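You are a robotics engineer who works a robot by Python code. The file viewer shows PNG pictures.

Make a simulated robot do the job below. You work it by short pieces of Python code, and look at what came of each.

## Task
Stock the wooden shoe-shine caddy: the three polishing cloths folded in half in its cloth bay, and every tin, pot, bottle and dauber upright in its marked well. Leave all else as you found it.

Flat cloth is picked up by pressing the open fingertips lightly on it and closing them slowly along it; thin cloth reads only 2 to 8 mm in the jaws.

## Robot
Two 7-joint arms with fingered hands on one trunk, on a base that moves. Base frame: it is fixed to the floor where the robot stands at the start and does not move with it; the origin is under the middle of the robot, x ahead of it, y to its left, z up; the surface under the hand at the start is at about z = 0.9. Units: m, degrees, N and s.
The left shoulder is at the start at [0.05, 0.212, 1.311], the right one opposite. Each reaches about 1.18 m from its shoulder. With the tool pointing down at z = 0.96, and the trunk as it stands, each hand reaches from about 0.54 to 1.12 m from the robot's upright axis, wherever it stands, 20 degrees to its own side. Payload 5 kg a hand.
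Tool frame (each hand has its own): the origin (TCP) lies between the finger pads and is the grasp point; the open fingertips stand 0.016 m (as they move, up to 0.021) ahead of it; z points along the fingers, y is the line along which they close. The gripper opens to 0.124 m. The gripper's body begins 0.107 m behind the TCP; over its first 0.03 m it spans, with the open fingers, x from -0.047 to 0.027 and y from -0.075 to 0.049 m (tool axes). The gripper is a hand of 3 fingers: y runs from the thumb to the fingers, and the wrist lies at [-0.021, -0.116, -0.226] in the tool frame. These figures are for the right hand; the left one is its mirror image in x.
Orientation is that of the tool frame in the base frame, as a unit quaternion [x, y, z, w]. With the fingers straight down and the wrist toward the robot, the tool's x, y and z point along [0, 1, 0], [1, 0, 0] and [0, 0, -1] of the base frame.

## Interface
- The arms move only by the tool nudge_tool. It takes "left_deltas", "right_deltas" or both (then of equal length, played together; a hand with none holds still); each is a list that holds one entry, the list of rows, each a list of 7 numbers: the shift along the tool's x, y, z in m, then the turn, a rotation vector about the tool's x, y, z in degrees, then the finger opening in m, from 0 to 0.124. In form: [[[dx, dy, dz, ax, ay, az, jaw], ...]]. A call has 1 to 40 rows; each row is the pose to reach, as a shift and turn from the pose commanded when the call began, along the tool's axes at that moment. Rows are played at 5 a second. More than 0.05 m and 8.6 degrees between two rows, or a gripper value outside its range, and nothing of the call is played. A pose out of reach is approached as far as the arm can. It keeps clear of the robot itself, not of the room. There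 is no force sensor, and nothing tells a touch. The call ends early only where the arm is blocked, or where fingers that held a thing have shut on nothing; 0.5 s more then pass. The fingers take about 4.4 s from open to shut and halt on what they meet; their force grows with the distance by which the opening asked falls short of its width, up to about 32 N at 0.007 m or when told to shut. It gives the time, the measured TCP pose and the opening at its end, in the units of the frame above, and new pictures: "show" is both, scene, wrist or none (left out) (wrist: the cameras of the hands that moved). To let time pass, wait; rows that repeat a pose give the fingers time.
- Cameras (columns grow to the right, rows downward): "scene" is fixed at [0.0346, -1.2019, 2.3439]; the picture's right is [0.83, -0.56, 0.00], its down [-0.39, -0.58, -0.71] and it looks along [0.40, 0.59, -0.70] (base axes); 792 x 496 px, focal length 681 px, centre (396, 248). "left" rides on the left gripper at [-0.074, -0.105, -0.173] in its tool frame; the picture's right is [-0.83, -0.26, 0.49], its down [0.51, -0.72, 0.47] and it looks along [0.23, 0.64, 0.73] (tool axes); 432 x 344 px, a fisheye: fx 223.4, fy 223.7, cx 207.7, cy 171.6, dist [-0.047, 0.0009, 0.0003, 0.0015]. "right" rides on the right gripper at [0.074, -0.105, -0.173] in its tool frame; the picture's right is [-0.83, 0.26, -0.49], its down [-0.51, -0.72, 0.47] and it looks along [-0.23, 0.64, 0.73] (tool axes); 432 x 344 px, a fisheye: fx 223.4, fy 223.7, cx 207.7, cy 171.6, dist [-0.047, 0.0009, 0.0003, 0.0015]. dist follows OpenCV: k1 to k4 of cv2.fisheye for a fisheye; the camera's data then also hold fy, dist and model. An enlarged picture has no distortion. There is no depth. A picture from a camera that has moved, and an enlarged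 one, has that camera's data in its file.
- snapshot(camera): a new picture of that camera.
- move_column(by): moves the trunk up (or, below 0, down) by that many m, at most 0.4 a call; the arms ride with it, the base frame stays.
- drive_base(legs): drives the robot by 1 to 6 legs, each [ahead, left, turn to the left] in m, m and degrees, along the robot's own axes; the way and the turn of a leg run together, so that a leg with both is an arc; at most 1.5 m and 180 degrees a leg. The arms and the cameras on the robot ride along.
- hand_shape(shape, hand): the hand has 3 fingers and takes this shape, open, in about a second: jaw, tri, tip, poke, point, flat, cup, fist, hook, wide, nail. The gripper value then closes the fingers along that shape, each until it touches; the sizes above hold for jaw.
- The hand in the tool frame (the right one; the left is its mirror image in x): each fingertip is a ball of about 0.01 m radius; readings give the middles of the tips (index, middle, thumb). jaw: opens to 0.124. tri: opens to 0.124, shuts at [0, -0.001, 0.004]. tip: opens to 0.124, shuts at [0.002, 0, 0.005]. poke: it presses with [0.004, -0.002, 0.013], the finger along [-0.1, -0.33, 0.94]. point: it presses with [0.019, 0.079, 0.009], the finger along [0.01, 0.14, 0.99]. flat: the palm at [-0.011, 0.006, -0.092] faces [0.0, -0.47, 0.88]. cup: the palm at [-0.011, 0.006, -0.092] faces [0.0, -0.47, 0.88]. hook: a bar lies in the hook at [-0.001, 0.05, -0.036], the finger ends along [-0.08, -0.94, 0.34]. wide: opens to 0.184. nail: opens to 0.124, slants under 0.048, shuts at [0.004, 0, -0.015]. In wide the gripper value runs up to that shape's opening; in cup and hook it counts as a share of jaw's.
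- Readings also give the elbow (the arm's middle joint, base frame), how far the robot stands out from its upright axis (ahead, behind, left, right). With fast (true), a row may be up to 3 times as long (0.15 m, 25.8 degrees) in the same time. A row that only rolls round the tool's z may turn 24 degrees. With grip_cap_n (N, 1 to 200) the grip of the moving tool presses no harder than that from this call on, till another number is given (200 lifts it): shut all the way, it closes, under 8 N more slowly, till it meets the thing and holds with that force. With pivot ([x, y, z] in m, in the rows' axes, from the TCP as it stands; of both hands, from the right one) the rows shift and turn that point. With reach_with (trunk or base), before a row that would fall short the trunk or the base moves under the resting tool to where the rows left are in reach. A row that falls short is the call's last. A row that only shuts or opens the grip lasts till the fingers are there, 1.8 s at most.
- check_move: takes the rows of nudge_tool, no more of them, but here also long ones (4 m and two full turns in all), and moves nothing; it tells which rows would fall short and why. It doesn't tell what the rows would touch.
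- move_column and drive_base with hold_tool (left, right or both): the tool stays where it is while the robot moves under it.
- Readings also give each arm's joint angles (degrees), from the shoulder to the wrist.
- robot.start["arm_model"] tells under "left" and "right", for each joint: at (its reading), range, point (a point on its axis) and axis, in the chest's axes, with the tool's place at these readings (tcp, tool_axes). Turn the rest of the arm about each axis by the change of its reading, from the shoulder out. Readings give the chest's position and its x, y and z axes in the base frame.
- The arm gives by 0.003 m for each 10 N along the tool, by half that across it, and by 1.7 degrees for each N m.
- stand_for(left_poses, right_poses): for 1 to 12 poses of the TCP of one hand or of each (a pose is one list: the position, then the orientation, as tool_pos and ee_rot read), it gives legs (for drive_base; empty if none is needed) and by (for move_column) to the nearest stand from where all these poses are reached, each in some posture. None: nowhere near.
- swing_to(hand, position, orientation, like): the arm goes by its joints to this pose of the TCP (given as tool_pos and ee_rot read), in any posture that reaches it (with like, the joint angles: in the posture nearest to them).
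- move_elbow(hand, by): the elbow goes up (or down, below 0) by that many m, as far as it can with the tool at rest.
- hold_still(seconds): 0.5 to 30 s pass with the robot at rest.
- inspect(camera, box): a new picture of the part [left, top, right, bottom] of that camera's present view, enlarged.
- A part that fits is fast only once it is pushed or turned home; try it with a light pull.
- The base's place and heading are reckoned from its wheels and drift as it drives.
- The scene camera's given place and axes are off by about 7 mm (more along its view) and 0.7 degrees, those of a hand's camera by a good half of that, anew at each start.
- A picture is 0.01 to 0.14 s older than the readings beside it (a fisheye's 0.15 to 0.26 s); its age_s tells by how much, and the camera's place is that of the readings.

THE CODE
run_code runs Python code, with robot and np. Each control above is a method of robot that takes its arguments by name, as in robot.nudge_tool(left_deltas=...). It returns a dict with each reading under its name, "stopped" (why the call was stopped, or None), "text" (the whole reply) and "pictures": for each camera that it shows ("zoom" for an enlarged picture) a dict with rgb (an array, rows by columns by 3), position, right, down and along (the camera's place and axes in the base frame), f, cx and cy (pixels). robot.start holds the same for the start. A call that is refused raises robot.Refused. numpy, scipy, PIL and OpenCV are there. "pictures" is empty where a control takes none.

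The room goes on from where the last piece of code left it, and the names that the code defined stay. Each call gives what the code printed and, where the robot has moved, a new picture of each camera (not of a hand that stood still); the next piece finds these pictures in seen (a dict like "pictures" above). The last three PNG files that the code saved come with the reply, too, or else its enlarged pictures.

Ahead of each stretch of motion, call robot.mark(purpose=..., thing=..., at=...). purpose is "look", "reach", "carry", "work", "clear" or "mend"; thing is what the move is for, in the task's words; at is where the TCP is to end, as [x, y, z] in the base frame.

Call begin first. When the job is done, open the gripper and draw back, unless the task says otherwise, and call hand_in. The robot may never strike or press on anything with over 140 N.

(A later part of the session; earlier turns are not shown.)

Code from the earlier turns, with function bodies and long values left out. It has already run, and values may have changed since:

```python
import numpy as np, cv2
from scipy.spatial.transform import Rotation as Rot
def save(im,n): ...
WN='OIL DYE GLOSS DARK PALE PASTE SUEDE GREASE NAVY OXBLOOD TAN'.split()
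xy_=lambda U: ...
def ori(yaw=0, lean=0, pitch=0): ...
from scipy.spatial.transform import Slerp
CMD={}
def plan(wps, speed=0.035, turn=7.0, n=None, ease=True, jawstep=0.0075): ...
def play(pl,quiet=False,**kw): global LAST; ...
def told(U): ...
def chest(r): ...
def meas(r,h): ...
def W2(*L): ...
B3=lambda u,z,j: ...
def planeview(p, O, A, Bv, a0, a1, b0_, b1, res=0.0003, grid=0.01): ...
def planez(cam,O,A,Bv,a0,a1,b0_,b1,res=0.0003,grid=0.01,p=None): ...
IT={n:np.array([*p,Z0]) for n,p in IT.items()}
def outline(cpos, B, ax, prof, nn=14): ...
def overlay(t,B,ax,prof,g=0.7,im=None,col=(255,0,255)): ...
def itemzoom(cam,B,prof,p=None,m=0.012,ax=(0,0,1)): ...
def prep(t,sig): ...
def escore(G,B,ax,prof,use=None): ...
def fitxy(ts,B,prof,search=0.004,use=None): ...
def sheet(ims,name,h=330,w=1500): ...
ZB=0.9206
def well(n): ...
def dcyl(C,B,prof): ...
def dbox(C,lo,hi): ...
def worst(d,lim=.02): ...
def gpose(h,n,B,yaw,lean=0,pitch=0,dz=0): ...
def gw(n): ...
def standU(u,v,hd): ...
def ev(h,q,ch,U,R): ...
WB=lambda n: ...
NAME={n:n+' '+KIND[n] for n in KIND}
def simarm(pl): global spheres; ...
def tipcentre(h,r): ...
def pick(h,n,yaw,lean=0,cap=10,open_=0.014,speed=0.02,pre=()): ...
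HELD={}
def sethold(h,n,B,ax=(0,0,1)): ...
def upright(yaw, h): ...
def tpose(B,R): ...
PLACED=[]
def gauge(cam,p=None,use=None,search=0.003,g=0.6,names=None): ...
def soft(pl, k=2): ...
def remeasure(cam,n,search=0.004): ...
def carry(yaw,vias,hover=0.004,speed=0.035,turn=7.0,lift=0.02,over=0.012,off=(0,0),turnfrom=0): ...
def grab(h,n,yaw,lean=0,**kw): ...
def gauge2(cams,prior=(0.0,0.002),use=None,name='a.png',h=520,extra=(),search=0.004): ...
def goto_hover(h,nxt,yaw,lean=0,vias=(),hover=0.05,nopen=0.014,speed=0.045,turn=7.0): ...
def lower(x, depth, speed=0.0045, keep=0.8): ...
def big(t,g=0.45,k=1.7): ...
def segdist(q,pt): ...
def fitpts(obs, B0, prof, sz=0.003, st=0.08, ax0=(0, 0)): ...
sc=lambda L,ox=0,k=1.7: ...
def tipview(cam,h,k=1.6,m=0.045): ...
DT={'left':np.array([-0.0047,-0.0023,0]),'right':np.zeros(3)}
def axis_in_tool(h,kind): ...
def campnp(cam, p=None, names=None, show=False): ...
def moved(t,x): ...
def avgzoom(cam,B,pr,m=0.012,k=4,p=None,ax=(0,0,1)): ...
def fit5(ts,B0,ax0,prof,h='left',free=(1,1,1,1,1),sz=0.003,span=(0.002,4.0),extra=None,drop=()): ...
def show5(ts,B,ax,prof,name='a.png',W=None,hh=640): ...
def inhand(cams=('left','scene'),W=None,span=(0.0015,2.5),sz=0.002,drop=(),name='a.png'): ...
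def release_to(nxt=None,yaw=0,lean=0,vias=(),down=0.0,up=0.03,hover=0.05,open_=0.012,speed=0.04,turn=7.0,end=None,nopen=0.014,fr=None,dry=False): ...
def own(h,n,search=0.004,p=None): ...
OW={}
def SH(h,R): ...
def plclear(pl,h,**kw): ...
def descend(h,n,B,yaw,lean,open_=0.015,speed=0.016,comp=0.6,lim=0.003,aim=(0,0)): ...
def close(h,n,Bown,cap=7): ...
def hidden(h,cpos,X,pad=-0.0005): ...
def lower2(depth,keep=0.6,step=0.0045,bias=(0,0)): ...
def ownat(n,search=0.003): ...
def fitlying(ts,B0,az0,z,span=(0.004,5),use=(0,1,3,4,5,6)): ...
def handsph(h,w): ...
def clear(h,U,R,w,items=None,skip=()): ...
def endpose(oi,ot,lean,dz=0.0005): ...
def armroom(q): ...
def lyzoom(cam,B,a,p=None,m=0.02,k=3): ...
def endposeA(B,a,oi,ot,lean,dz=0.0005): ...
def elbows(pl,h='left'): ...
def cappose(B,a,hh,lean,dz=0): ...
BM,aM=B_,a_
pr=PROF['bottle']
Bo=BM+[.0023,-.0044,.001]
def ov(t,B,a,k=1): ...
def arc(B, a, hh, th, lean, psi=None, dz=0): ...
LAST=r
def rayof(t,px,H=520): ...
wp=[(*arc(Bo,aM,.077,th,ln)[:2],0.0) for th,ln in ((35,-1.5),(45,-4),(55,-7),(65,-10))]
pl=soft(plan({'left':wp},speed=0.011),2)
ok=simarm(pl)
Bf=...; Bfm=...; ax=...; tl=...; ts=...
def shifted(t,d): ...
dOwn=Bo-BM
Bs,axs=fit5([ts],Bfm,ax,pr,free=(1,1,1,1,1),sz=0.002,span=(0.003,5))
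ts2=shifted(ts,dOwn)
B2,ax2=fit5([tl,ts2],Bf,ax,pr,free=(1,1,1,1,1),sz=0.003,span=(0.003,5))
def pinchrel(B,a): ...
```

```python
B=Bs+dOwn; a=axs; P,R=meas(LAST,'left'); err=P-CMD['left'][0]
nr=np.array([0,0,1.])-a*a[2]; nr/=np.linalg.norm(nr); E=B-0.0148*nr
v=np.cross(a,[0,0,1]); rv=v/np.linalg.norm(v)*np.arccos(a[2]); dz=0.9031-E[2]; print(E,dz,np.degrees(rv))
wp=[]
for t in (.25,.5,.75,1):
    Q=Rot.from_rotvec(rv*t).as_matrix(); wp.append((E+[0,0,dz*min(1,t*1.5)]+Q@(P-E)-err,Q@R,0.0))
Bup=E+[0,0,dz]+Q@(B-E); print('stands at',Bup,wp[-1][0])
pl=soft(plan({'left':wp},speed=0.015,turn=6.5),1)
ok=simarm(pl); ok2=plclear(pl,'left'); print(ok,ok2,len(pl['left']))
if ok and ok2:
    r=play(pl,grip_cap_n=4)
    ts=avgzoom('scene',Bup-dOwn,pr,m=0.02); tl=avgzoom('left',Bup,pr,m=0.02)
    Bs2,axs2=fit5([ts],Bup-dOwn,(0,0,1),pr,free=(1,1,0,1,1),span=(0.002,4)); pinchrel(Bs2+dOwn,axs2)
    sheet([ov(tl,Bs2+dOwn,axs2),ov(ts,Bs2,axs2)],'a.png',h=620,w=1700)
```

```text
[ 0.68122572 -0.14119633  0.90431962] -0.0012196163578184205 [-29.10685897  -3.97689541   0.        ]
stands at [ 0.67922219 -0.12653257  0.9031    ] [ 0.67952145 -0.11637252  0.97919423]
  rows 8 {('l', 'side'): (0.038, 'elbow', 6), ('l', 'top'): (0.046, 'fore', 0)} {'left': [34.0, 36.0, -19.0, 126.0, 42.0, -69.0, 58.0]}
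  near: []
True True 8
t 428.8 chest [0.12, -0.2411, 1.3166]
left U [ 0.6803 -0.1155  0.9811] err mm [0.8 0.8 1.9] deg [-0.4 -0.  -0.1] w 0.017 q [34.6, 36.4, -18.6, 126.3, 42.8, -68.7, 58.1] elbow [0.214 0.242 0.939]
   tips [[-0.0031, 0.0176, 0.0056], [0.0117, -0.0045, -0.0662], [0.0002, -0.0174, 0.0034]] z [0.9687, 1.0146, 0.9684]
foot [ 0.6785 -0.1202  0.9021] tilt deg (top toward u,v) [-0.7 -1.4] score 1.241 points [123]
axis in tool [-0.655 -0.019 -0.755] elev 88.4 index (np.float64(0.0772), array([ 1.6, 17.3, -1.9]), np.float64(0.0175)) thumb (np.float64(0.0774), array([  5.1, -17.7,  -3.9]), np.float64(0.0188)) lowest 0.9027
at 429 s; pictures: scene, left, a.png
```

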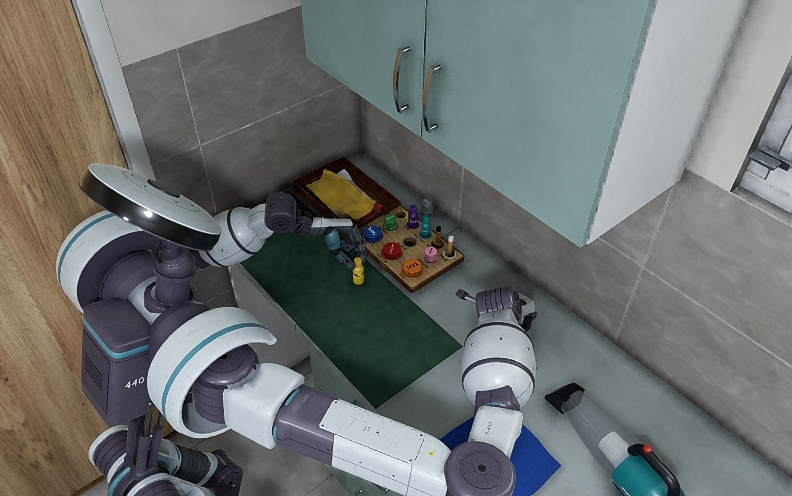

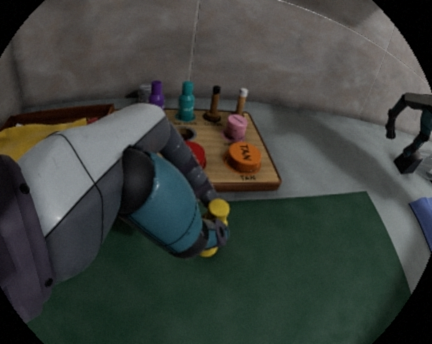

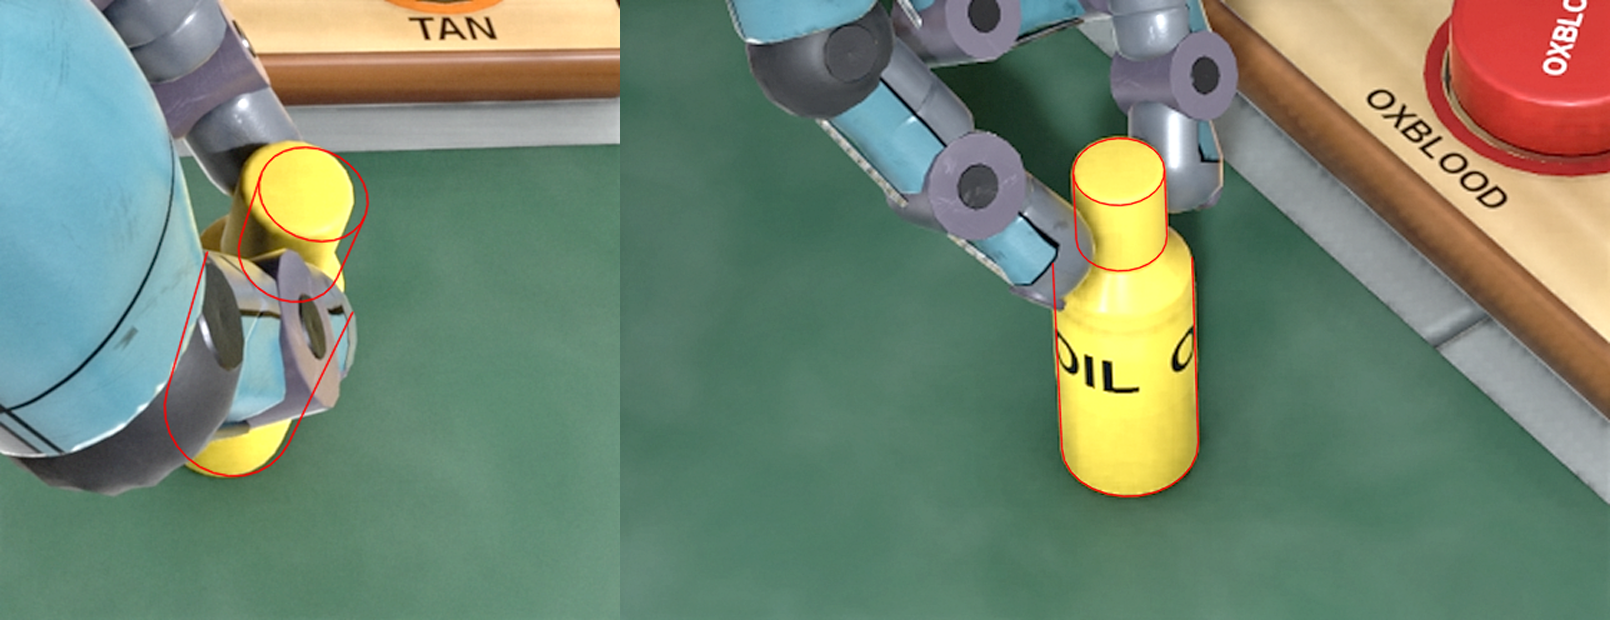

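```python
IT['OIL']=np.array([Bs2[0]-0.0002,Bs2[1]-0.0003,0.902])
def tippose(B,hh,yaw,lean=0,pitch=0,dz=0):
    R=ori(yaw,lean,pitch); return np.array(B)+[0,0,hh+dz]-R@(DT['left']+[-.0010,0,.0040]),R
Uc,Rc,_=CMD['left']
Ug,Rg=tippose(IT['OIL']+dOwn,0.0765,4,-3); Ug=Ug-[.0007,.0002,.0008]
pv=DT['left']+[-.001,0,.004]; c0=Uc+Rc@pv; c1=Ug+Rg@pv; sl=Slerp([0,1],Rot.from_matrix([Rc,Rg]))
wp=[((c0+(c1-c0)*t)-sl(t).as_matrix()@pv,sl(t).as_matrix(),0.033) for t in (.33,.66,1)]
CMD['left'][2]=0.033
pl=soft(plan({'left':wp},turn=7.0),2); pl['left']=[(Uc,Rc,0.026),(Uc,Rc,0.033)]+pl['left']; CMD['left'][2]=0.0
ok=simarm(pl); print(ok,len(pl['left']),c0,c1)
print([worst(clear('left',U+SH('left',R)*0-dOwn,R,w),0.008) for U,R,w in pl['left'][2:]])
for yaw in (-35,-25,-15,0):
    U,R=tippose(WB('OIL'),0.0765,yaw,-3); q,e,mg,j,sd=ev('left',np.array([50,20,-40,100,10,-90,50.]),chest(LAST),U,R); print(yaw,U.round(3),q.round(),round(e,4),round(mg),j,armroom(q),worst(clear('left',U,R,0.034),0.03))
```

```text
rows 12 {('l', 'side'): (0.035, 'elbow', 3)} {'left': [55.0, 34.0, -40.0, 126.0, 26.0, -99.0, 53.0]}
True 12 [ 0.67803187 -0.12226815  0.97863503] [ 0.67991448 -0.12505172  0.9787    ]
[[(0.0047, 'OIL', 'tip')], [(0.0048, 'OIL', 'tip')], [(0.0049, 'OIL', 'tip')], [(0.005, 'OIL', 'tip')], [(0.0051, 'OIL', 'tip')], [(0.0052, 'OIL', 'tip')], [(0.0053, 'OIL', 'tip')], [(0.0053, 'OIL', 'tip')], [(0.0053, 'OIL', 'tip')], [(0.0053, 'OIL', 'tip')]]
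-35 [0.944 0.005 0.986] [ 74.  28. -33.  72.  60. -76. -18.] 0.0 39 6 side 0.091 top 0.109 items 0.090 [(0.0236, 'DYE', 'tip')]
-25 [0.944 0.005 0.986] [ 72.  28. -32.  76.  52. -75.  -6.] 0.0 40 6 side 0.090 top 0.097 items 0.090 [(0.0283, 'DYE', 'tip'), (0.0296, 'PASTE', 'ttip')]
-15 [0.943 0.006 0.986] [ 71.  27. -31.  79.  45. -76.   6.] 0.0 39 6 side 0.093 top 0.087 items 0.091 [(0.0267, 'PASTE', 'ttip')]
0 [0.942 0.007 0.986] [ 69.  26. -31.  83.  33. -80.  22.] 0.0 35 6 side 0.104 top 0.074 items 0.090 [(0.0237, 'PASTE', 'ttip')]
at 429 s; pictures: none, as the robot has not moved
```

```python
print(elbows(pl).round(3))
s=robot.inspect(camera='scene',box=[40,100,340,330]); save(big(s['pictures']['zoom'],k=1.3),'a.png')
```

```text
[[0.213 0.241 0.938]
 [0.213 0.241 0.938]
 [0.222 0.242 0.942]
 [0.24  0.243 0.949]
 [0.259 0.242 0.957]
 [0.279 0.239 0.964]
 [0.298 0.236 0.972]
 [0.317 0.23  0.979]
 [0.334 0.225 0.986]
 [0.34  0.222 0.989]
 [0.342 0.221 0.99 ]
 [0.343 0.221 0.99 ]]
at 429 s; pictures: a.png
```

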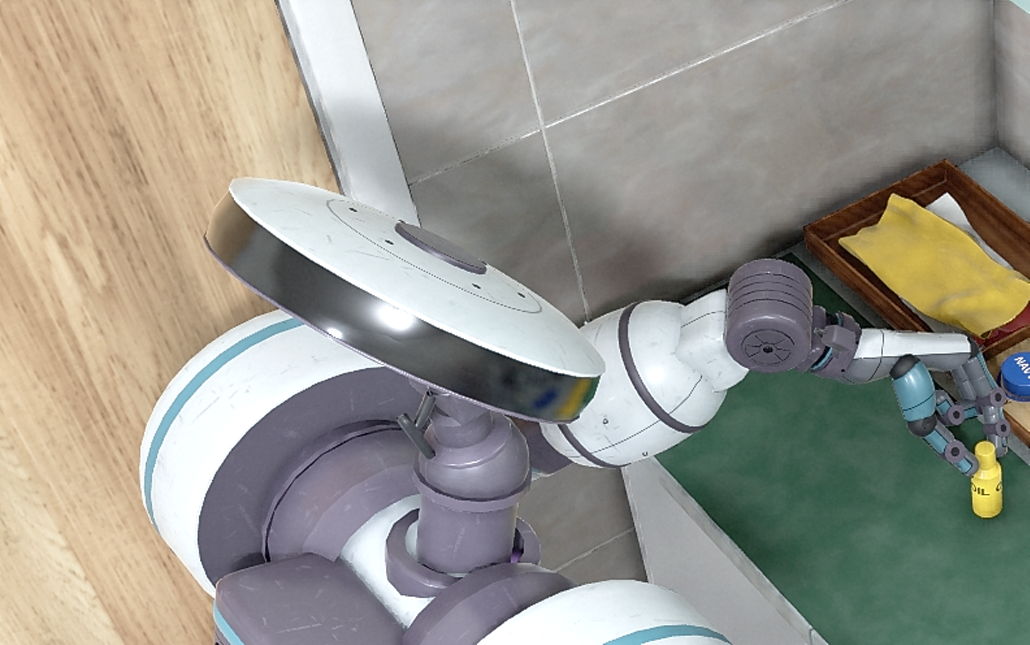

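```python
robot.mark(purpose='mend',thing=NAME['OIL'],at=told(Ug)); r=play(pl)
ts=avgzoom('scene',IT['OIL'],pr,m=0.02); tl=avgzoom('left',IT['OIL']+dOwn,pr,m=0.02)
Bm,_=fit5([ts],IT['OIL'],(0,0,1),pr,free=(1,1,0,0,0),span=(0.002,4))
Bo2,_=fit5([tl],IT['OIL']+dOwn,(0,0,1),pr,free=(1,1,0,0,0),span=(0.002,4)); print('own-map',((Bo2-Bm)*1000).round(1))
pinchrel(Bo2,np.array([0,0,1.])); pinchrel(Bm+dOwn,np.array([0,0,1.]))
sheet([ov(tl,Bo2,(0,0,1)),ov(ts,Bm,(0,0,1))],'a.png',h=620,w=1700)
```

```text
t 432.6 chest [0.1199, -0.2409, 1.3166]
left U [ 0.6825 -0.1207  0.9826] err mm [0.6 0.  0.1] deg [-0.   0.2  0.1] w 0.0331 q [55.1, 33.3, -39.5, 126.3, 25.6, -99.6, 52.6] elbow [0.343 0.219 0.988]
   tips [[-0.0009, 0.0259, 0.0049], [0.0131, -0.0053, -0.057], [0.0006, -0.0266, 0.0029]] z [0.9677, 1.0289, 0.9698]
foot [ 0.6783 -0.1203  0.902 ] tilt deg (top toward u,v) [0. 0.] score 1.281 points [127]
foot [ 0.6808 -0.1236  0.903 ] tilt deg (top toward u,v) [0. 0.] score 0.973 points [106]
own-map [ 2.5 -3.3  1. ]
axis in tool [-0.052 -0.003 -0.999] elev 90.0 index (np.float64(0.0748), array([-1.4, 25.5, -0. ]), np.float64(0.0256)) thumb (np.float64(0.0769), array([  0.2, -27. ,   0.1]), np.float64(0.027)) lowest 0.903
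axis in tool [-0.052 -0.003 -0.999] elev 90.0 index (np.float64(0.0748), array([-0.3, 25.8, -0.1]), np.float64(0.0258)) thumb (np.float64(0.0769), array([  1.3, -26.7,   0. ]), np.float64(0.0268)) lowest 0.903
at 433 s; pictures: scene, left, a.png
```

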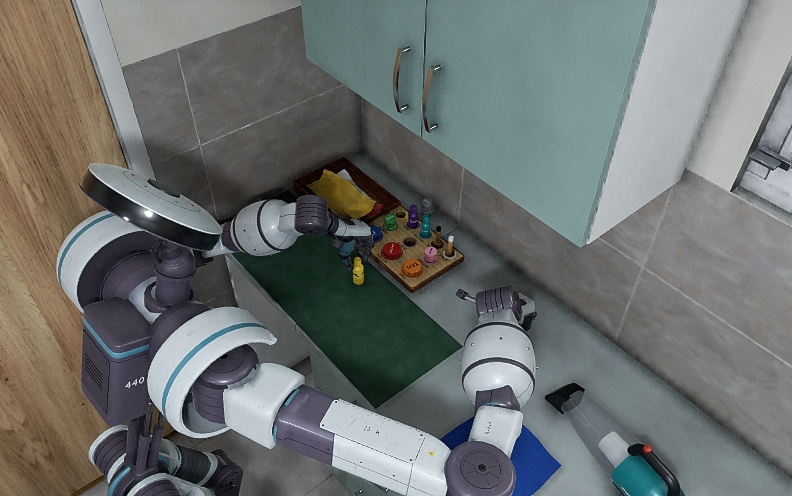

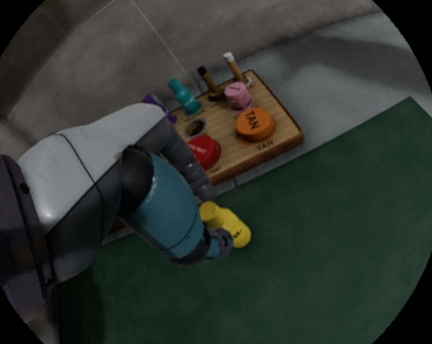

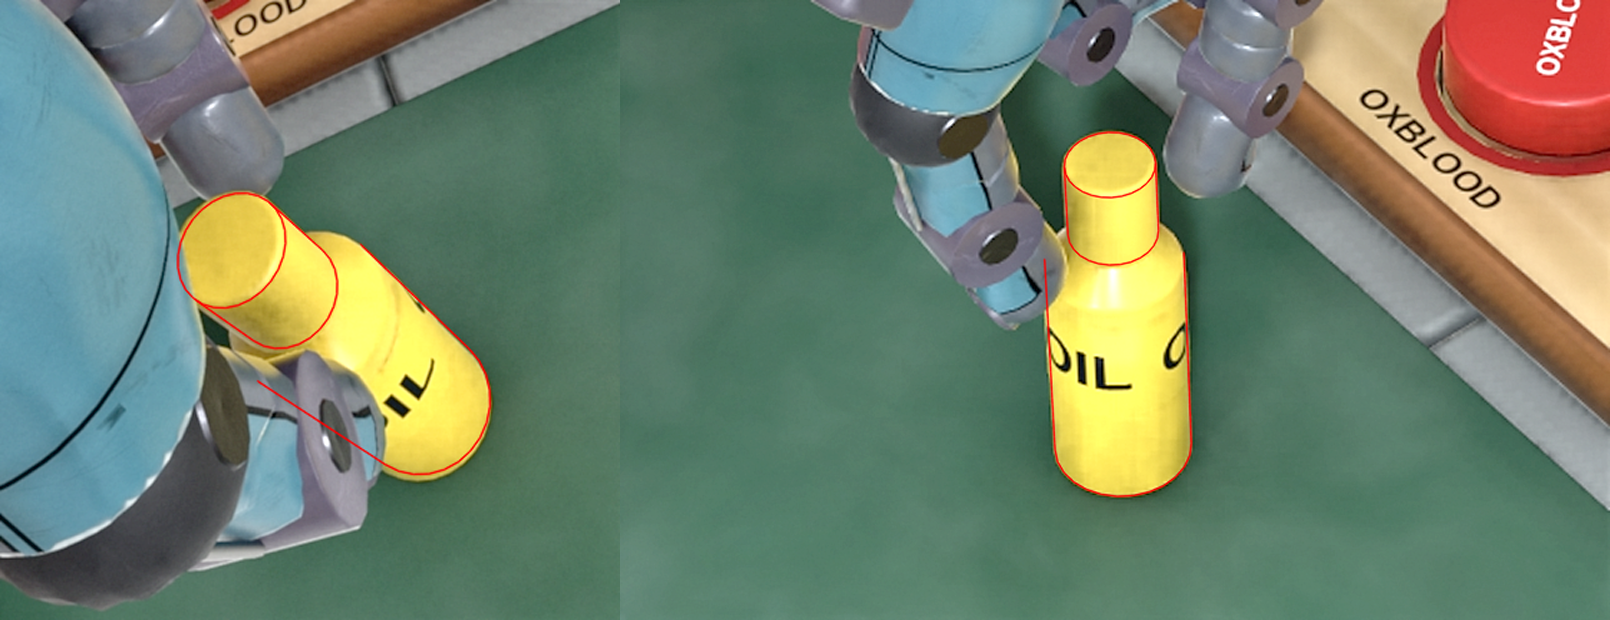

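```python
IT['OIL']=Bm; OW['OIL']=Bo2
U,R,_=CMD['left']; U=U+R@[0.0006,0.0006,0]-[0,0,0.0003]
robot.mark(purpose='reach',thing=NAME['OIL'],at=told(U))
r=play({'left':[(U,R,0.0)]*2},grip_cap_n=6); sethold('left','OIL',Bo2)
print({n:well(n)[:2].round(3).tolist() for n in WN})
if r['left_width']>0.015:
    robot.mark(purpose='carry',thing=NAME['OIL'],at=told(WB('OIL')+[0,0,.08]))
    r=play(soft(plan({'left':[(U+[0,0,0.014],R,0.0)]},speed=0.01),2))
    P,R=meas(LAST,'left'); B=P+R@HELD['b']
    ts=avgzoom('scene',B-dOwn,pr,m=0.02); tl=avgzoom('left',B,pr,m=0.02)
    Bl,al=fit5([tl],B,(0,0,1),pr,free=(1,1,0,1,1),span=(0.0015,3)); pinchrel(Bl,al)
    Bsx,asx=fit5([ts],B-[.0025,-.0033,.001],(0,0,1),pr,free=(1,1,0,1,1),span=(0.0015,3)); pinchrel(Bsx+[.0025,-.0033,.001],asx)
    sheet([ov(tl,Bl,al),ov(ts,Bsx,asx)],'a.png',h=620,w=1700)
```

```text
t 434.3 chest [0.1202, -0.241, 1.3165]
left U [ 0.6832 -0.1203  0.9825] err mm [ 0.7 -0.2  0.3] deg [-0.   0.2  0.1] w 0.0163 q [55.1, 33.3, -39.4, 126.2, 25.7, -99.5, 52.5] elbow [0.343 0.219 0.988]
   tips [[-0.0031, 0.0163, 0.0053], [0.0126, -0.0043, -0.0654], [0.0005, -0.0194, 0.003]] z [0.9673, 1.0372, 0.9695]
{'OIL': [0.94, 0.003], 'DYE': [0.94, -0.055], 'GLOSS': [0.94, -0.113], 'DARK': [0.94, -0.167], 'PALE': [0.94, -0.22], 'PASTE': [0.882, -0.015], 'SUEDE': [0.882, -0.107], 'GREASE': [0.882, -0.199], 'NAVY': [0.813, -0.016], 'OXBLOOD': [0.813, -0.107], 'TAN': [0.813, -0.199]}
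t 435.5 chest [0.1202, -0.241, 1.3163]
left U [ 0.6833 -0.1199  0.9967] err mm [0.8 0.2 0.5] deg [-0.   0.2  0.1] w 0.0163 q [56.6, 33.4, -39.3, 126.7, 27.0, -100.8, 52.9] elbow [0.351 0.22  0.995]
   tips [[-0.0031, 0.0163, 0.0053], [0.012, -0.0029, -0.0705], [0.0005, -0.0194, 0.003]] z [0.9815, 1.0565, 0.9837]
foot [ 0.6788 -0.1239  0.9172] tilt deg (top toward u,v) [1.3 0.5] score 1.101 points [107]
axis in tool [-0.045  0.02  -0.999] elev 88.6 index (np.float64(0.0749), array([-3.2, 17. ,  0.5]), np.float64(0.0173)) thumb (np.float64(0.0763), array([  0.5, -18.7,  -0.4]), np.float64(0.0187)) lowest 0.9169
foot [ 0.6773 -0.1206  0.9162] tilt deg (top toward u,v) [0.4 0. ] score 1.281 points [111]
axis in tool [-0.052  0.003 -0.999] elev 89.6 index (np.float64(0.0746), array([-2.6, 17.3,  0.2]), np.float64(0.0175)) thumb (np.float64(0.0766), array([  1.1, -18.4,  -0.1]), np.float64(0.0184)) lowest 0.9171
at 436 s; pictures: scene, left, a.png
```

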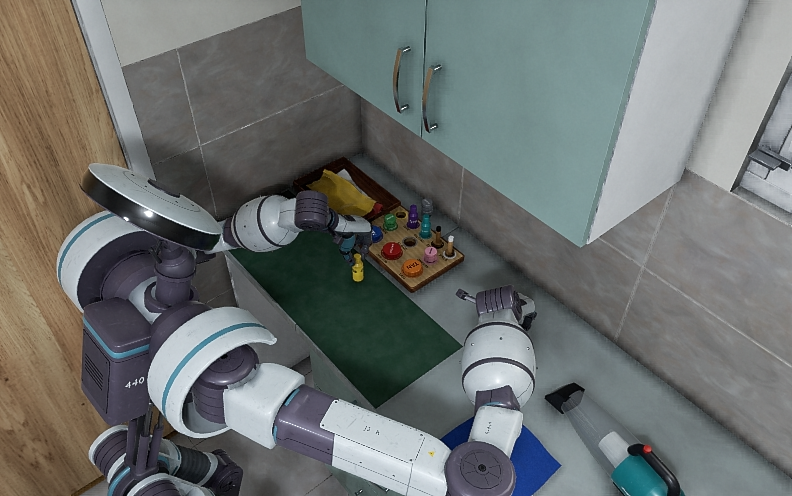

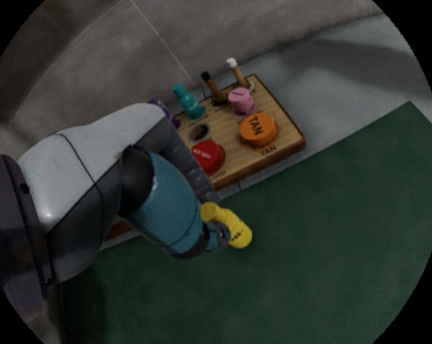

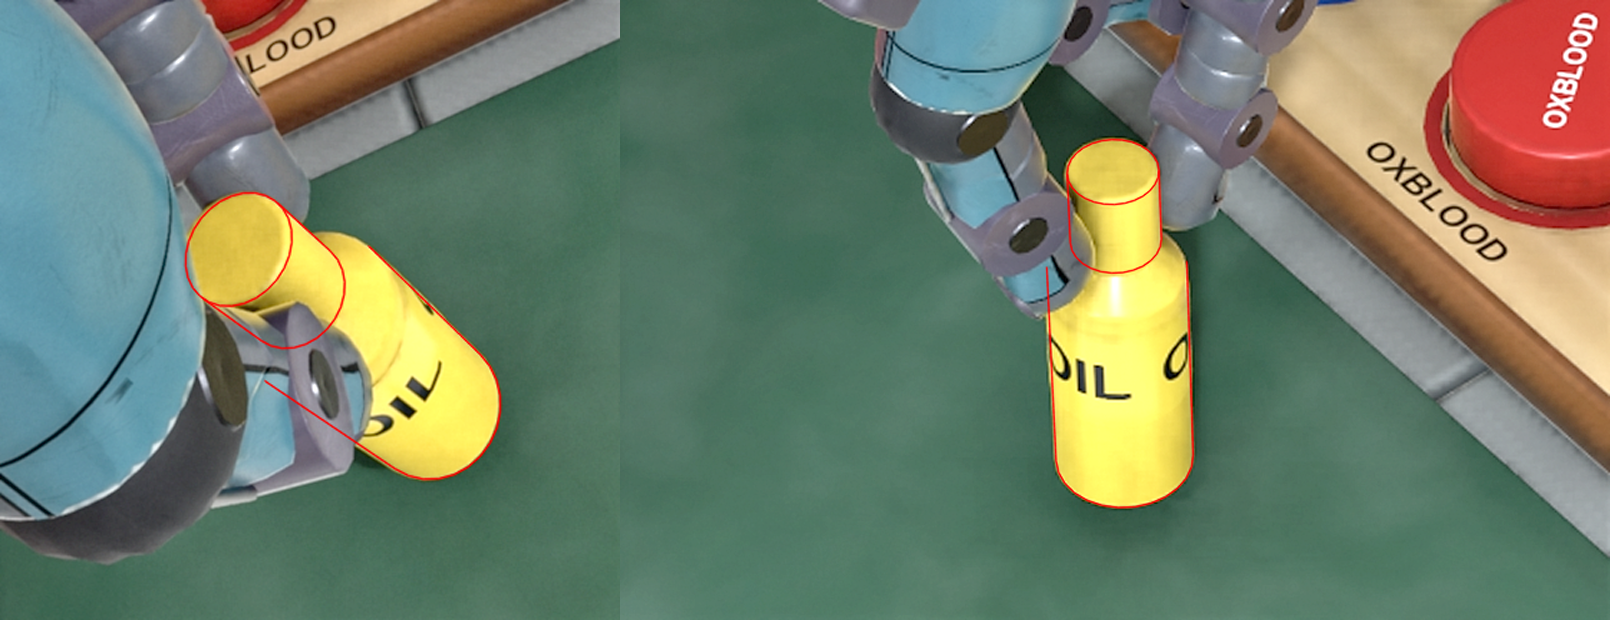

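```python
aa=(al+2*asx); aa/=np.linalg.norm(aa)
sethold('left','OIL',(Bl+2*(Bsx+[.0025,-.0033,.001]))/3,aa); print(HELD)
def carry_plan(yaw,vias,hover=0.004,speed=0.035,turn=7.0,lift=0.02,over=0.012,off=(0,0),turnfrom=0):
    h,n=HELD['h'],HELD['n']; P0,R0,_=CMD[h]; R1=upright(yaw,h); Bt=np.array([*(well(n)[:2]+off),ZB+hover]); B0=P0+R0@HELD['b']
    pts=[B0+[0,0,lift]]+[np.array(v) for v in vias]+[Bt+[0,0,over],Bt]
    s=np.r_[0,np.cumsum(np.linalg.norm(np.diff(np.array(pts[:-1])[:,:2],axis=0),axis=1))]; s=np.clip(s-s[turnfrom],0,None); s=np.r_[s/s[-1],1]; sl=Slerp([0,1],Rot.from_matrix([R0,R1]))
    wp={h:[(tpose(p,sl(t).as_matrix()),sl(t).as_matrix(),0.0) for p,t in zip(pts,s)]}
    return soft(plan(wp,speed=speed,turn=turn),2)
pl=carry_plan(-20,[(0.745,-0.095,0.958),(0.86,-0.035,0.974),(0.922,-0.003,0.970)],hover=0.006,speed=0.028,lift=0.012,over=0.024,off=(0.0015,-0.0015))
print(simarm(pl),plclear(pl,'left',held='OIL',lim=0.002),len(pl['left'])); print(elbows(pl).round(3))
```

```text
{'h': 'left', 'n': 'OIL', 'b': array([ 0.00043724, -0.00389434,  0.07959363]), 'a': array([-0.04974222,  0.00877678, -0.99872353])}
  rows 18 {} {'left': [74.0, 30.0, -35.0, 78.0, 51.0, -75.0, 2.0]}
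  near: [(0.0141, 'i_PASTE', 'item', 12)]
True True 18
[[0.356 0.219 0.998]
 [0.361 0.219 1.003]
 [0.369 0.221 1.011]
 [0.377 0.225 1.022]
 [0.384 0.227 1.031]
 [0.39  0.228 1.039]
 [0.397 0.229 1.047]
 [0.404 0.229 1.055]
 [0.411 0.228 1.063]
 [0.419 0.225 1.071]
 [0.428 0.221 1.079]
 [0.438 0.216 1.087]
 [0.448 0.209 1.095]
 [0.453 0.201 1.094]
 [0.45  0.201 1.088]
 [0.448 0.2   1.084]
 [0.447 0.2   1.084]
 [0.447 0.2   1.083]]
at 436 s; pictures: none, as the robot has not moved
```

```python
robot.mark(purpose='carry',thing=NAME['OIL'],at=told(pl['left'][-1][0]-[0,0,0.021])); r=play(pl)
inhand(W='OIL'); print(HELD)
```

```text
t 439.2 chest [0.1202, -0.2411, 1.3168]
left U [0.9462 0.0036 1.0064] err mm [0.4 0.3 0.3] deg [0.2 0.1 0.2] w 0.0168 q [73.9, 29.2, -34.6, 77.9, 50.4, -75.2, 2.1] elbow [0.447 0.198 1.082]
   tips [[-0.0021, 0.0164, 0.0041], [0.012, -0.0029, -0.0705], [-0.0007, -0.0198, 0.0024]] z [0.9925, 1.0662, 0.9939]
left camera shift mm [-2.1 -0.2  1. ] turn -0.06 10 rings, inliers 9
scene camera shift mm [-1.   1.  -0.3] turn -0.05 10 rings, inliers 10
foot [0.9373 0.0014 0.9303] tilt deg (top toward u,v) [ 1.1 -0.6] score 0.963 points [110, 127]
grip point in tool mm [ 0.1 -2.5 28.2] moved [-0.9 -1.4 -2.4] axis in tool deg [-2.9  1.6]
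foot minus well mm [-2.7 -1.1  9.5]
{'h': 'left', 'n': 'OIL', 'b': array([-0.00047075, -0.00617151,  0.07713933]), 'a': array([-0.05033921,  0.02718072, -0.99836224]), 'x': array([-0.00205002, -0.0002218 ,  0.0009829 , -0.00111164])}
at 439 s; pictures: scene, left, a.png
```

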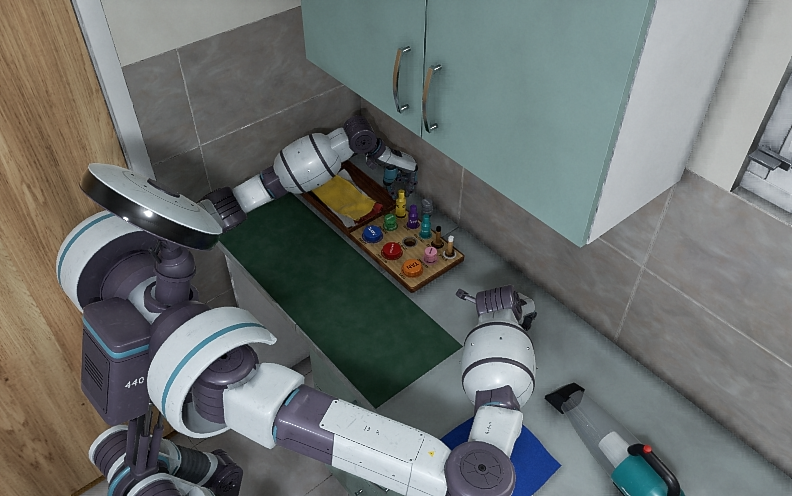

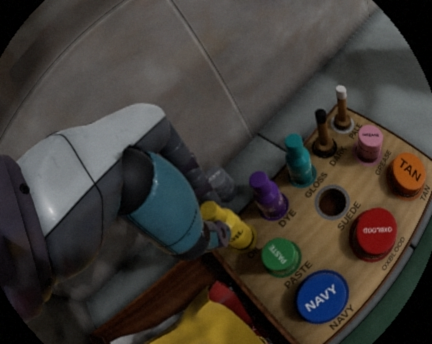

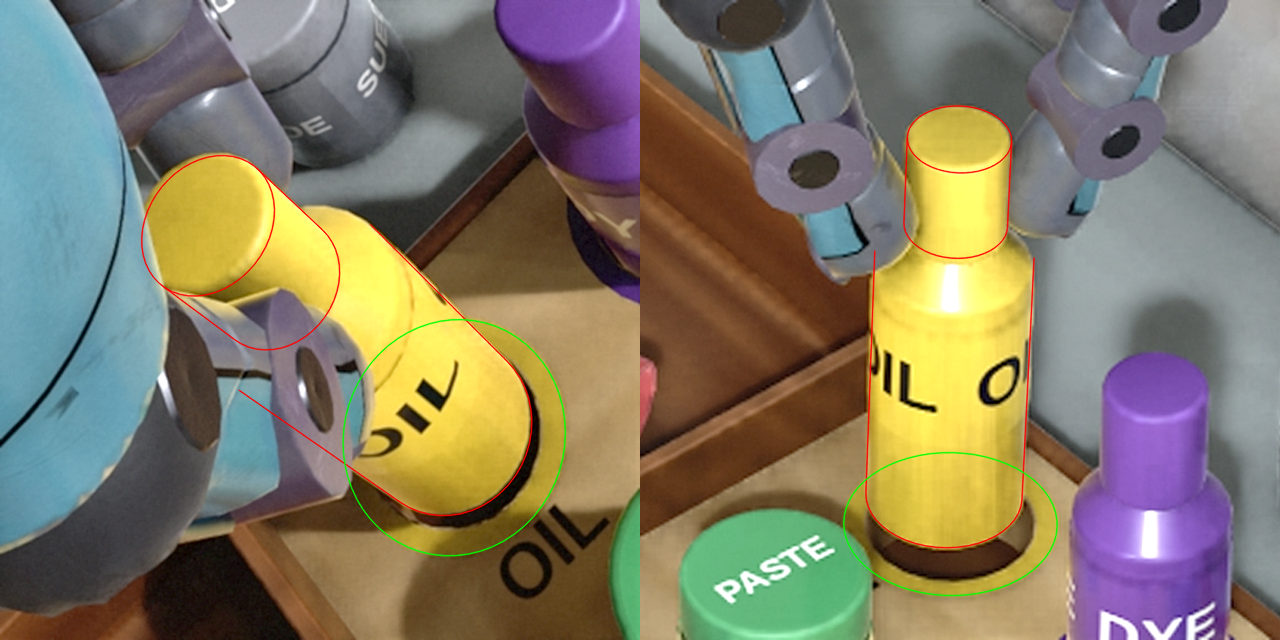

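```python
lower2(0.008)
inhand(W='OIL',drop=(2,)); print(HELD)
```

```text
near: []
t 440.9 chest [0.12, -0.2411, 1.3168]
left U [0.9473 0.0051 0.989 ] err mm [ 0.2 -0.3  0.2] deg [-0.   0.2  0.1] w 0.0161 q [72.2, 29.3, -34.1, 77.8, 50.3, -72.8, 1.4] elbow [0.44  0.197 1.072]
   tips [[-0.0033, 0.0165, 0.0047], [0.012, -0.0029, -0.0705], [-0.0007, -0.0198, 0.0024]] z [0.9749, 1.0487, 0.9761]
left camera shift mm [-1.2  0.6 -0.8] turn -0.05 10 rings, inliers 10
scene camera shift mm [-1.1  1.2 -0.4] turn -0.06 11 rings, inliers 11
foot [0.9414 0.0025 0.9117] tilt deg (top toward u,v) [-0.6  0.5] score 0.948 points [88, 112]
grip point in tool mm [ 0.1 -2.4 27.6] moved [ 0.   0.2 -0.6] axis in tool deg [-2.9  0.8]
foot minus well mm [ 1.4 -0.1 -9.2]
{'h': 'left', 'n': 'OIL', 'b': array([-0.0004641 , -0.00532833,  0.07654794]), 'a': array([-0.04999871,  0.01349563, -0.9986581 ]), 'x': array([-0.00122969,  0.00056843, -0.00078859, -0.00082057])}
at 441 s; pictures: scene, left, a.png
```

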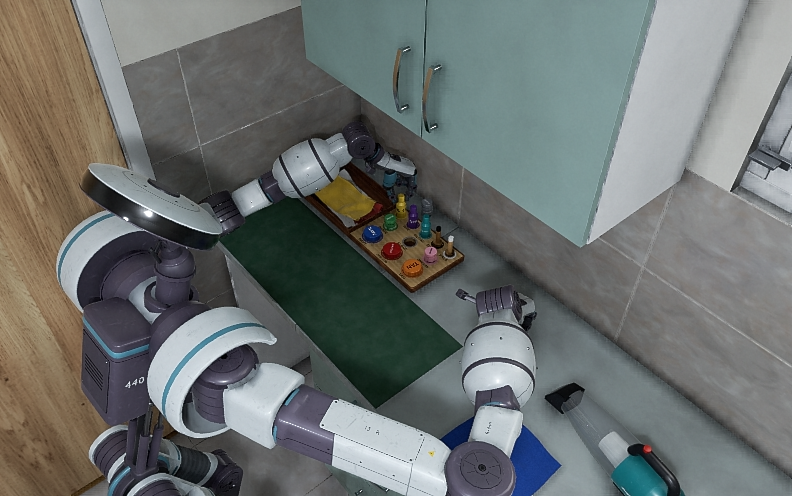

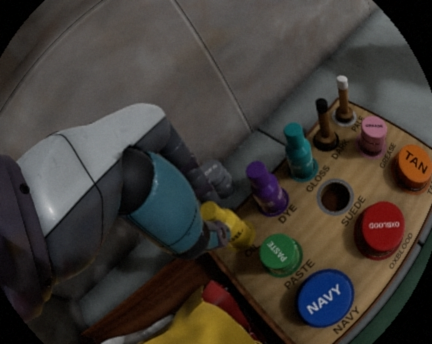

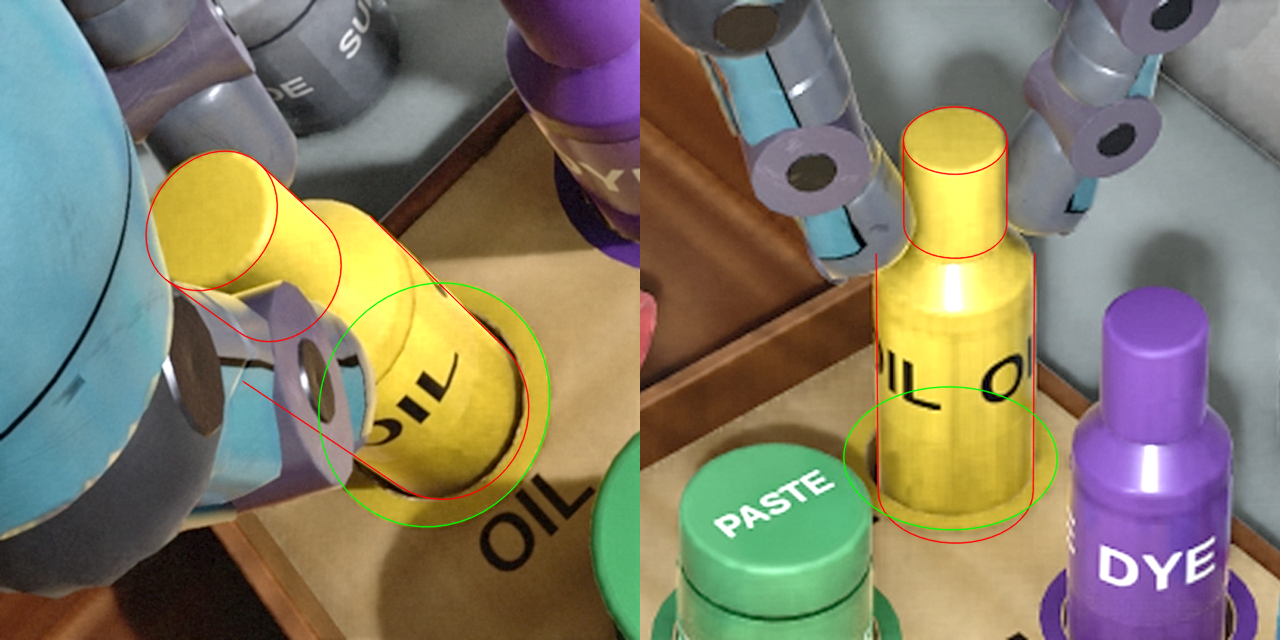

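```python
ch=chest(LAST); q0=np.array(LAST['left_joint angles'],float)
IT2=dict(IT); IT2['OIL']=WB('OIL')
_,im=remeasure('scene','SUEDE')
for yaw in (-55,-65,-75,-85):
    for lean in (8,15,22,30):
        U,R=tippose(IT['SUEDE'],0.030,yaw,lean); Uh=U+[0,0,0.075]
        q,e,mg,j,sd=ev('left',q0,ch,Uh,R); eh=e; q,e,mg,j,sd=ev('left',q,ch,U,R)
        U2,R2=tippose(WB('SUEDE'),0.030,yaw,lean); q2,e2,mg2,j2,_=ev('left',q,ch,U2,R2)
        print(yaw,lean,q.round(),round(eh,4),round(e,4),round(mg),j,armroom(q),worst(clear('left',U,R,0.052,IT2,skip=['SUEDE']),0.025))
        print('      place',q2.round(),round(e2,4),round(mg2),j2,armroom(q2),worst(clear('left',U2,R2,0.05,IT2,skip=['SUEDE']),0.02))
save(im,'a.png')
```

```text
scene SUEDE [ 1.0216 -0.0274  0.901 ] [-0.2  0.4  0. ] 0.9
-55 8 [ 83.  18. -39.  48.  65. -68. -51.] 0.0 0.0001 41 2 side 0.165 top 0.149 items 0.066 [(-0.0038, 'wall', 'palm'), (0.0189, 'top', 'tip'), (0.0219, 'OIL', 'tmcp'), (0.0223, 'block', 'ttip')]
      place [ 69.  27. -41.  85.  58. -72. -27.] 0.0 43 6 side 0.101 top 0.071 items 0.067 [(0.0034, 'block', 'tip'), (0.009, 'GLOSS', 'pip'), (0.0179, 'DARK', 'pip')]
-55 15 [ 80.  21. -41.  56.  60. -64. -48.] 0.0 0.0001 44 2 side 0.147 top 0.131 items 0.058 [(0.0058, 'wall', 'palm'), (0.015, 'OIL', 'tmeta'), (0.0188, 'top', 'tip'), (0.0222, 'block', 'ttip')]
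      place [ 68.  29. -43.  89.  52. -69. -25.] 0.0 46 6 side 0.092 top 0.069 items 0.073 [(0.0033, 'block', 'tip'), (0.0142, 'GLOSS', 'pip')]
-55 22 [ 78.  23. -43.  62.  55. -59. -45.] 0.0 0.0001 46 2 side 0.132 top 0.117 items 0.053 [(0.008, 'wall', 'dip'), (0.0083, 'OIL', 'tmeta'), (0.0188, 'top', 'tip'), (0.0209, 'DYE', 'tmeta'), (0.0221, 'block', 'ttip')]
      place [ 67.  30. -45.  93.  45. -67. -23.] 0.0 48 6 side 0.086 top 0.067 items 0.078 [(0.0033, 'block', 'tip'), (0.016, 'GREASE', 'pip'), (0.0178, 'OXBLOOD', 'tip_ip'), (0.0194, 'GLOSS', 'pip')]
-55 30 [ 76.  25. -46.  68.  49. -55. -41.] 0.0 0.0001 48 2 side 0.118 top 0.106 items 0.049 [(0.0021, 'OIL', 'tmeta'), (0.0083, 'wall', 'tip'), (0.0087, 'DYE', 'tmeta'), (0.0187, 'top', 'tip'), (0.0203, 'block', 'tip_ip')]
      place [ 66.  31. -47.  97.  37. -64. -21.] 0.0 47 4 side 0.080 top 0.065 items 0.084 [(0.0032, 'block', 'tip'), (0.0113, 'GREASE', 'pip'), (0.0152, 'OXBLOOD', 'tip_ip'), (0.0193, 'GLOSS', 'tip')]
-65 8 [ 85.  16. -38.  40.  70. -71. -64.] 0.0 0.0001 38 4 side 0.179 top 0.168 items 0.073 [(0.0008, 'wall', 'palm'), (0.0189, 'top', 'tip')]
      place [ 70.  26. -40.  82.  65. -74. -39.] 0.0 41 6 side 0.106 top 0.076 items 0.063 [(0.0034, 'block', 'tip'), (0.0132, 'GLOSS', 'pip'), (0.0192, 'GREASE', 'pip')]
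-65 15 [ 81.  20. -40.  51.  67. -67. -62.] 0.0 0.0001 43 2 side 0.155 top 0.142 items 0.061 [(0.0099, 'wall', 'pip'), (0.0171, 'OIL', 'tmeta'), (0.0188, 'top', 'tip')]
      place [ 69.  28. -42.  87.  60. -70. -38.] 0.0 45 6 side 0.094 top 0.072 items 0.068 [(0.0033, 'block', 'tip'), (0.0159, 'GREASE', 'pip'), (0.0186, 'GLOSS', 'pip')]
-65 22 [ 79.  22. -42.  59.  64. -62. -59.] 0.0 0.0001 45 2 side 0.136 top 0.123 items 0.053 [(0.0081, 'OIL', 'tmeta'), (0.014, 'wall', 'tip'), (0.0188, 'top', 'tip')]
      place [ 67.  30. -43.  91.  54. -66. -36.] 0.0 49 6 side 0.083 top 0.069 items 0.074 [(0.0033, 'block', 'tip'), (0.0127, 'GREASE', 'pip')]
-65 30 [ 76.  25. -44.  66.  59. -55. -57.] 0.0 0.0001 48 2 side 0.117 top 0.108 items 0.048 [(-0.0015, 'OIL', 'tmeta'), (0.0138, 'wall', 'tip'), (0.0153, 'DYE', 'palm'), (0.0187, 'top', 'tip'), (0.024, 'block', 'tip_ip'), (0.0246, 'bay', 'tip_ip')]
      place [ 66.  32. -45.  96.  47. -62. -35.] 0.0 48 4 side 0.073 top 0.067 items 0.081 [(0.0032, 'block', 'tip'), (0.0091, 'GREASE', 'pip')]
-75 8 [ 89.  13. -38.  30.  74. -75. -79.] 0.0001 0.0001 28 4 side 0.192 top 0.180 items 0.085 [(0.0059, 'wall', 'palm'), (0.0189, 'top', 'tip')]
      place [ 71.  25. -40.  78.  70. -77. -51.] 0.0 38 6 side 0.114 top 0.082 items 0.061 [(0.0034, 'block', 'tip'), (0.0165, 'GREASE', 'pip'), (0.0179, 'GLOSS', 'pip')]
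-75 15 [ 84.  18. -39.  44.  73. -71. -75.] 0.0 0.0001 41 2 side 0.168 top 0.158 items 0.068 [(0.0141, 'wall', 'pip'), (0.0188, 'top', 'tip'), (0.0211, 'OIL', 'tmeta')]
      place [ 70.  28. -41.  83.  67. -72. -50.] 0.0 43 6 side 0.098 top 0.075 items 0.064 [(0.0033, 'block', 'tip'), (0.0145, 'GREASE', 'pip')]
-75 22 [ 80.  21. -40.  53.  71. -65. -74.] 0.0 0.0001 44 2 side 0.144 top 0.133 items 0.055 [(0.0107, 'OIL', 'tmeta'), (0.0188, 'top', 'tip'), (0.0195, 'wall', 'pip'), (0.0246, 'DYE', 'palm')]
      place [ 68.  30. -42.  88.  63. -67. -50.] 0.0 48 6 side 0.084 top 0.071 items 0.069 [(0.0033, 'block', 'tip'), (0.0126, 'GREASE', 'pip')]
-75 30 [ 77.  24. -42.  62.  68. -59. -73.] 0.0 0.0001 47 2 side 0.122 top 0.112 items 0.046 [(-0.0011, 'OIL', 'tmeta'), (0.0111, 'DYE', 'palm'), (0.0187, 'top', 'tip'), (0.0199, 'wall', 'tip')]
      place [ 66.  32. -44.  93.  57. -61. -49.] 0.0 51 4 side 0.070 top 0.069 items 0.076 [(0.0032, 'block', 'tip'), (0.0106, 'GREASE', 'pip')]
-85 8 [  99.    6.  -38.    5.   77.  -78. -100.] 0.0001 0.0039 3 4 side 0.209 top 0.205 items 0.110 [(0.0095, 'wall', 'wrist'), (0.0189, 'top', 'tip')]
      place [ 98.   2. -40.   5.  78. -88. -95.] 0.1077 3 4 side 0.267 top 0.189 items 0.097 [(0.0034, 'block', 'tip'), (0.0162, 'GREASE', 'mid'), (0.0187, 'PASTE', 'tip_ip')]
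-85 15 [ 87.  15. -39.  35.  77. -76. -89.] 0.0001 0.0001 33 4 side 0.185 top 0.173 items 0.078 [(0.0188, 'top', 'tip'), (0.0188, 'wall', 'pip')]
      place [ 71.  26. -40.  79.  73. -76. -62.] 0.0 39 6 side 0.106 top 0.079 items 0.061 [(0.0033, 'block', 'tip'), (0.0159, 'GREASE', 'mid'), (0.0192, 'PASTE', 'tip_ip')]
-85 22 [ 82.  19. -39.  47.  76. -71. -88.] 0.0 0.0001 42 2 side 0.157 top 0.148 items 0.061 [(0.0158, 'OIL', 'tmeta'), (0.0186, 'DYE', 'palm'), (0.0188, 'top', 'tip'), (0.0243, 'wall', 'pip')]
      place [ 68.  29. -41.  85.  70. -70. -63.] 0.0 45 6 side 0.090 top 0.072 items 0.063 [(0.0033, 'block', 'tip'), (0.0156, 'GREASE', 'pip'), (0.0198, 'PASTE', 'tip_ip')]
-85 30 [ 78.  23. -40.  56.  75. -64. -88.] 0.0 0.0001 46 2 side 0.131 top 0.121 items 0.046 [(0.0031, 'OIL', 'tmeta'), (0.0062, 'DYE', 'palm'), (0.0187, 'top', 'tip')]
      place [ 66.  31. -42.  90.  66. -63. -64.] 0.0 52 6 side 0.073 top 0.069 items 0.068 [(0.0032, 'block', 'tip'), (0.0153, 'GREASE', 'pip')]
at 441 s; pictures: a.png
```

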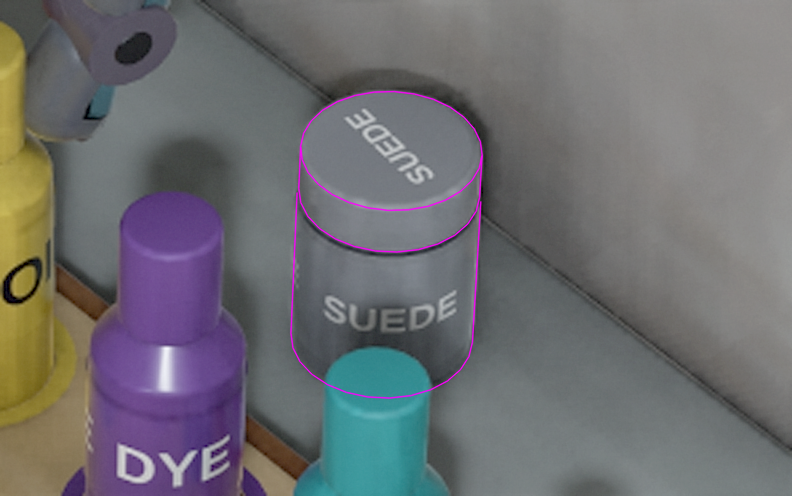

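```python
Uc,Rc,_=CMD['left']; Ud=Uc+[-0.0005,0,-0.0058]
Rs=ori(-77,17); print(SH('left',Rs))
Uh,Rh=tippose(IT['SUEDE']-SH('left',Rs)*[1,1,0],0.032,-77,17,dz=0.045); sl=Slerp([0,1],Rot.from_matrix([Rc,Rh]))
first=[(Uc+(Ud-Uc)*t,Rc,0.0) for t in (.45,.85,1)]+[(Ud,Rc,0.024),(Ud,Rc,0.030)]
sv=list(CMD['left']); CMD['left']=[Ud,Rc,0.030]
wp=[(Ud+[0,0,0.022],Rc,0.033),(Ud+[0.003,-0.002,0.042],sl(.12).as_matrix(),0.037),(np.array([0.975,-0.012,1.032]),sl(.66).as_matrix(),0.046),(np.array([1.012,-0.023,1.015]),sl(.96).as_matrix(),0.051),(Uh,Rh,0.052)]
p2=soft(plan({'left':wp},speed=0.03,jawstep=0.0054),1); CMD['left']=sv
IT['OIL']=WB('OIL')
pl={'left':first+p2['left']}
print(simarm(pl),plclear(p2,'left'),len(pl['left']),elbows(pl)[:,1].max())
for U,R,w in p2['left']: print(U.round(3),round(w,3),worst(clear('left',U+SH('left',R),R,w),0.02))
```

```text
[-0.0015 -0.003   0.    ]
  rows 20 {} {'left': [85.0, 19.0, -39.0, 47.0, 73.0, -73.0, -75.0]}
  near: [(0.0048, 'OIL', 'ttip', 0)]
True True 20 0.200675429662834
[0.947 0.005 0.994] 0.031 [(0.0048, 'OIL', 'ttip')]
[0.947 0.005 1.009] 0.034 [(0.01, 'OIL', 'ttip')]
[0.949 0.004 1.025] 0.037 []
[0.953 0.001 1.027] 0.039 []
[ 0.956 -0.001  1.029] 0.041 []
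[ 0.96  -0.004  1.031] 0.042 []
[ 0.965 -0.007  1.032] 0.044 []
[ 0.971 -0.01   1.032] 0.045 []
[ 0.979 -0.013  1.032] 0.047 []
[ 0.991 -0.017  1.028] 0.049 []
[ 1.004 -0.021  1.021] 0.05 []
[ 1.016 -0.024  1.01 ] 0.051 []
[ 1.023 -0.026  0.994] 0.052 []
[ 1.026 -0.026  0.984] 0.052 [(0.0168, 'wall', 'pip')]
[ 1.026 -0.027  0.983] 0.052 [(0.0166, 'wall', 'pip')]
at 441 s; pictures: none, as the robot has not moved
```

```python
robot.mark(purpose='carry',thing=NAME['OIL'],at=told(Ud)); r=play({'left':first},quiet=True)
print(r['left_width'],r['stopped'])
if not r['stopped'] and r['left_width']>0.026:
    robot.mark(purpose='reach',thing=NAME['SUEDE'],at=told(Uh-[0,0,0.045])); r=play(p2)
    try: PLACED.append('OIL')
    except Exception as e: print(type(PLACED),e)
    HELD.clear()
    im1=ownat('SUEDE'); B,im2=remeasure('scene','OIL'); sheet([im1,im2,tipview('scene','left',m=0.06)],'a.png',h=520,w=1700)
```

```text
0.0286 None
t 446.9 chest [0.1199, -0.241, 1.3169]
left U [ 1.0272 -0.0269  0.9831] err mm [ 0.8 -0.4  0.1] deg [-0.   0.3 -0.1] w 0.0504 q [85.5, 18.5, -38.0, 46.7, 72.2, -73.9, -75.5] elbow [0.52  0.117 1.145]
   tips [[0.0005, 0.0346, 0.0054], [0.0128, -0.0038, -0.0567], [-0.0004, -0.0361, 0.003]] z [0.9681, 1.0311, 0.9701]
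foot [ 1.0239 -0.0236  0.901 ] tilt deg (top toward u,v) [0. 0.] score 0.807 points [103]
SUEDE own minus map mm [2.2 4.3 0. ]
scene OIL [0.9421 0.0034 0.9056] [2.1 0.8 0. ] 0.79
at 447 s; pictures: scene, left, a.png
```

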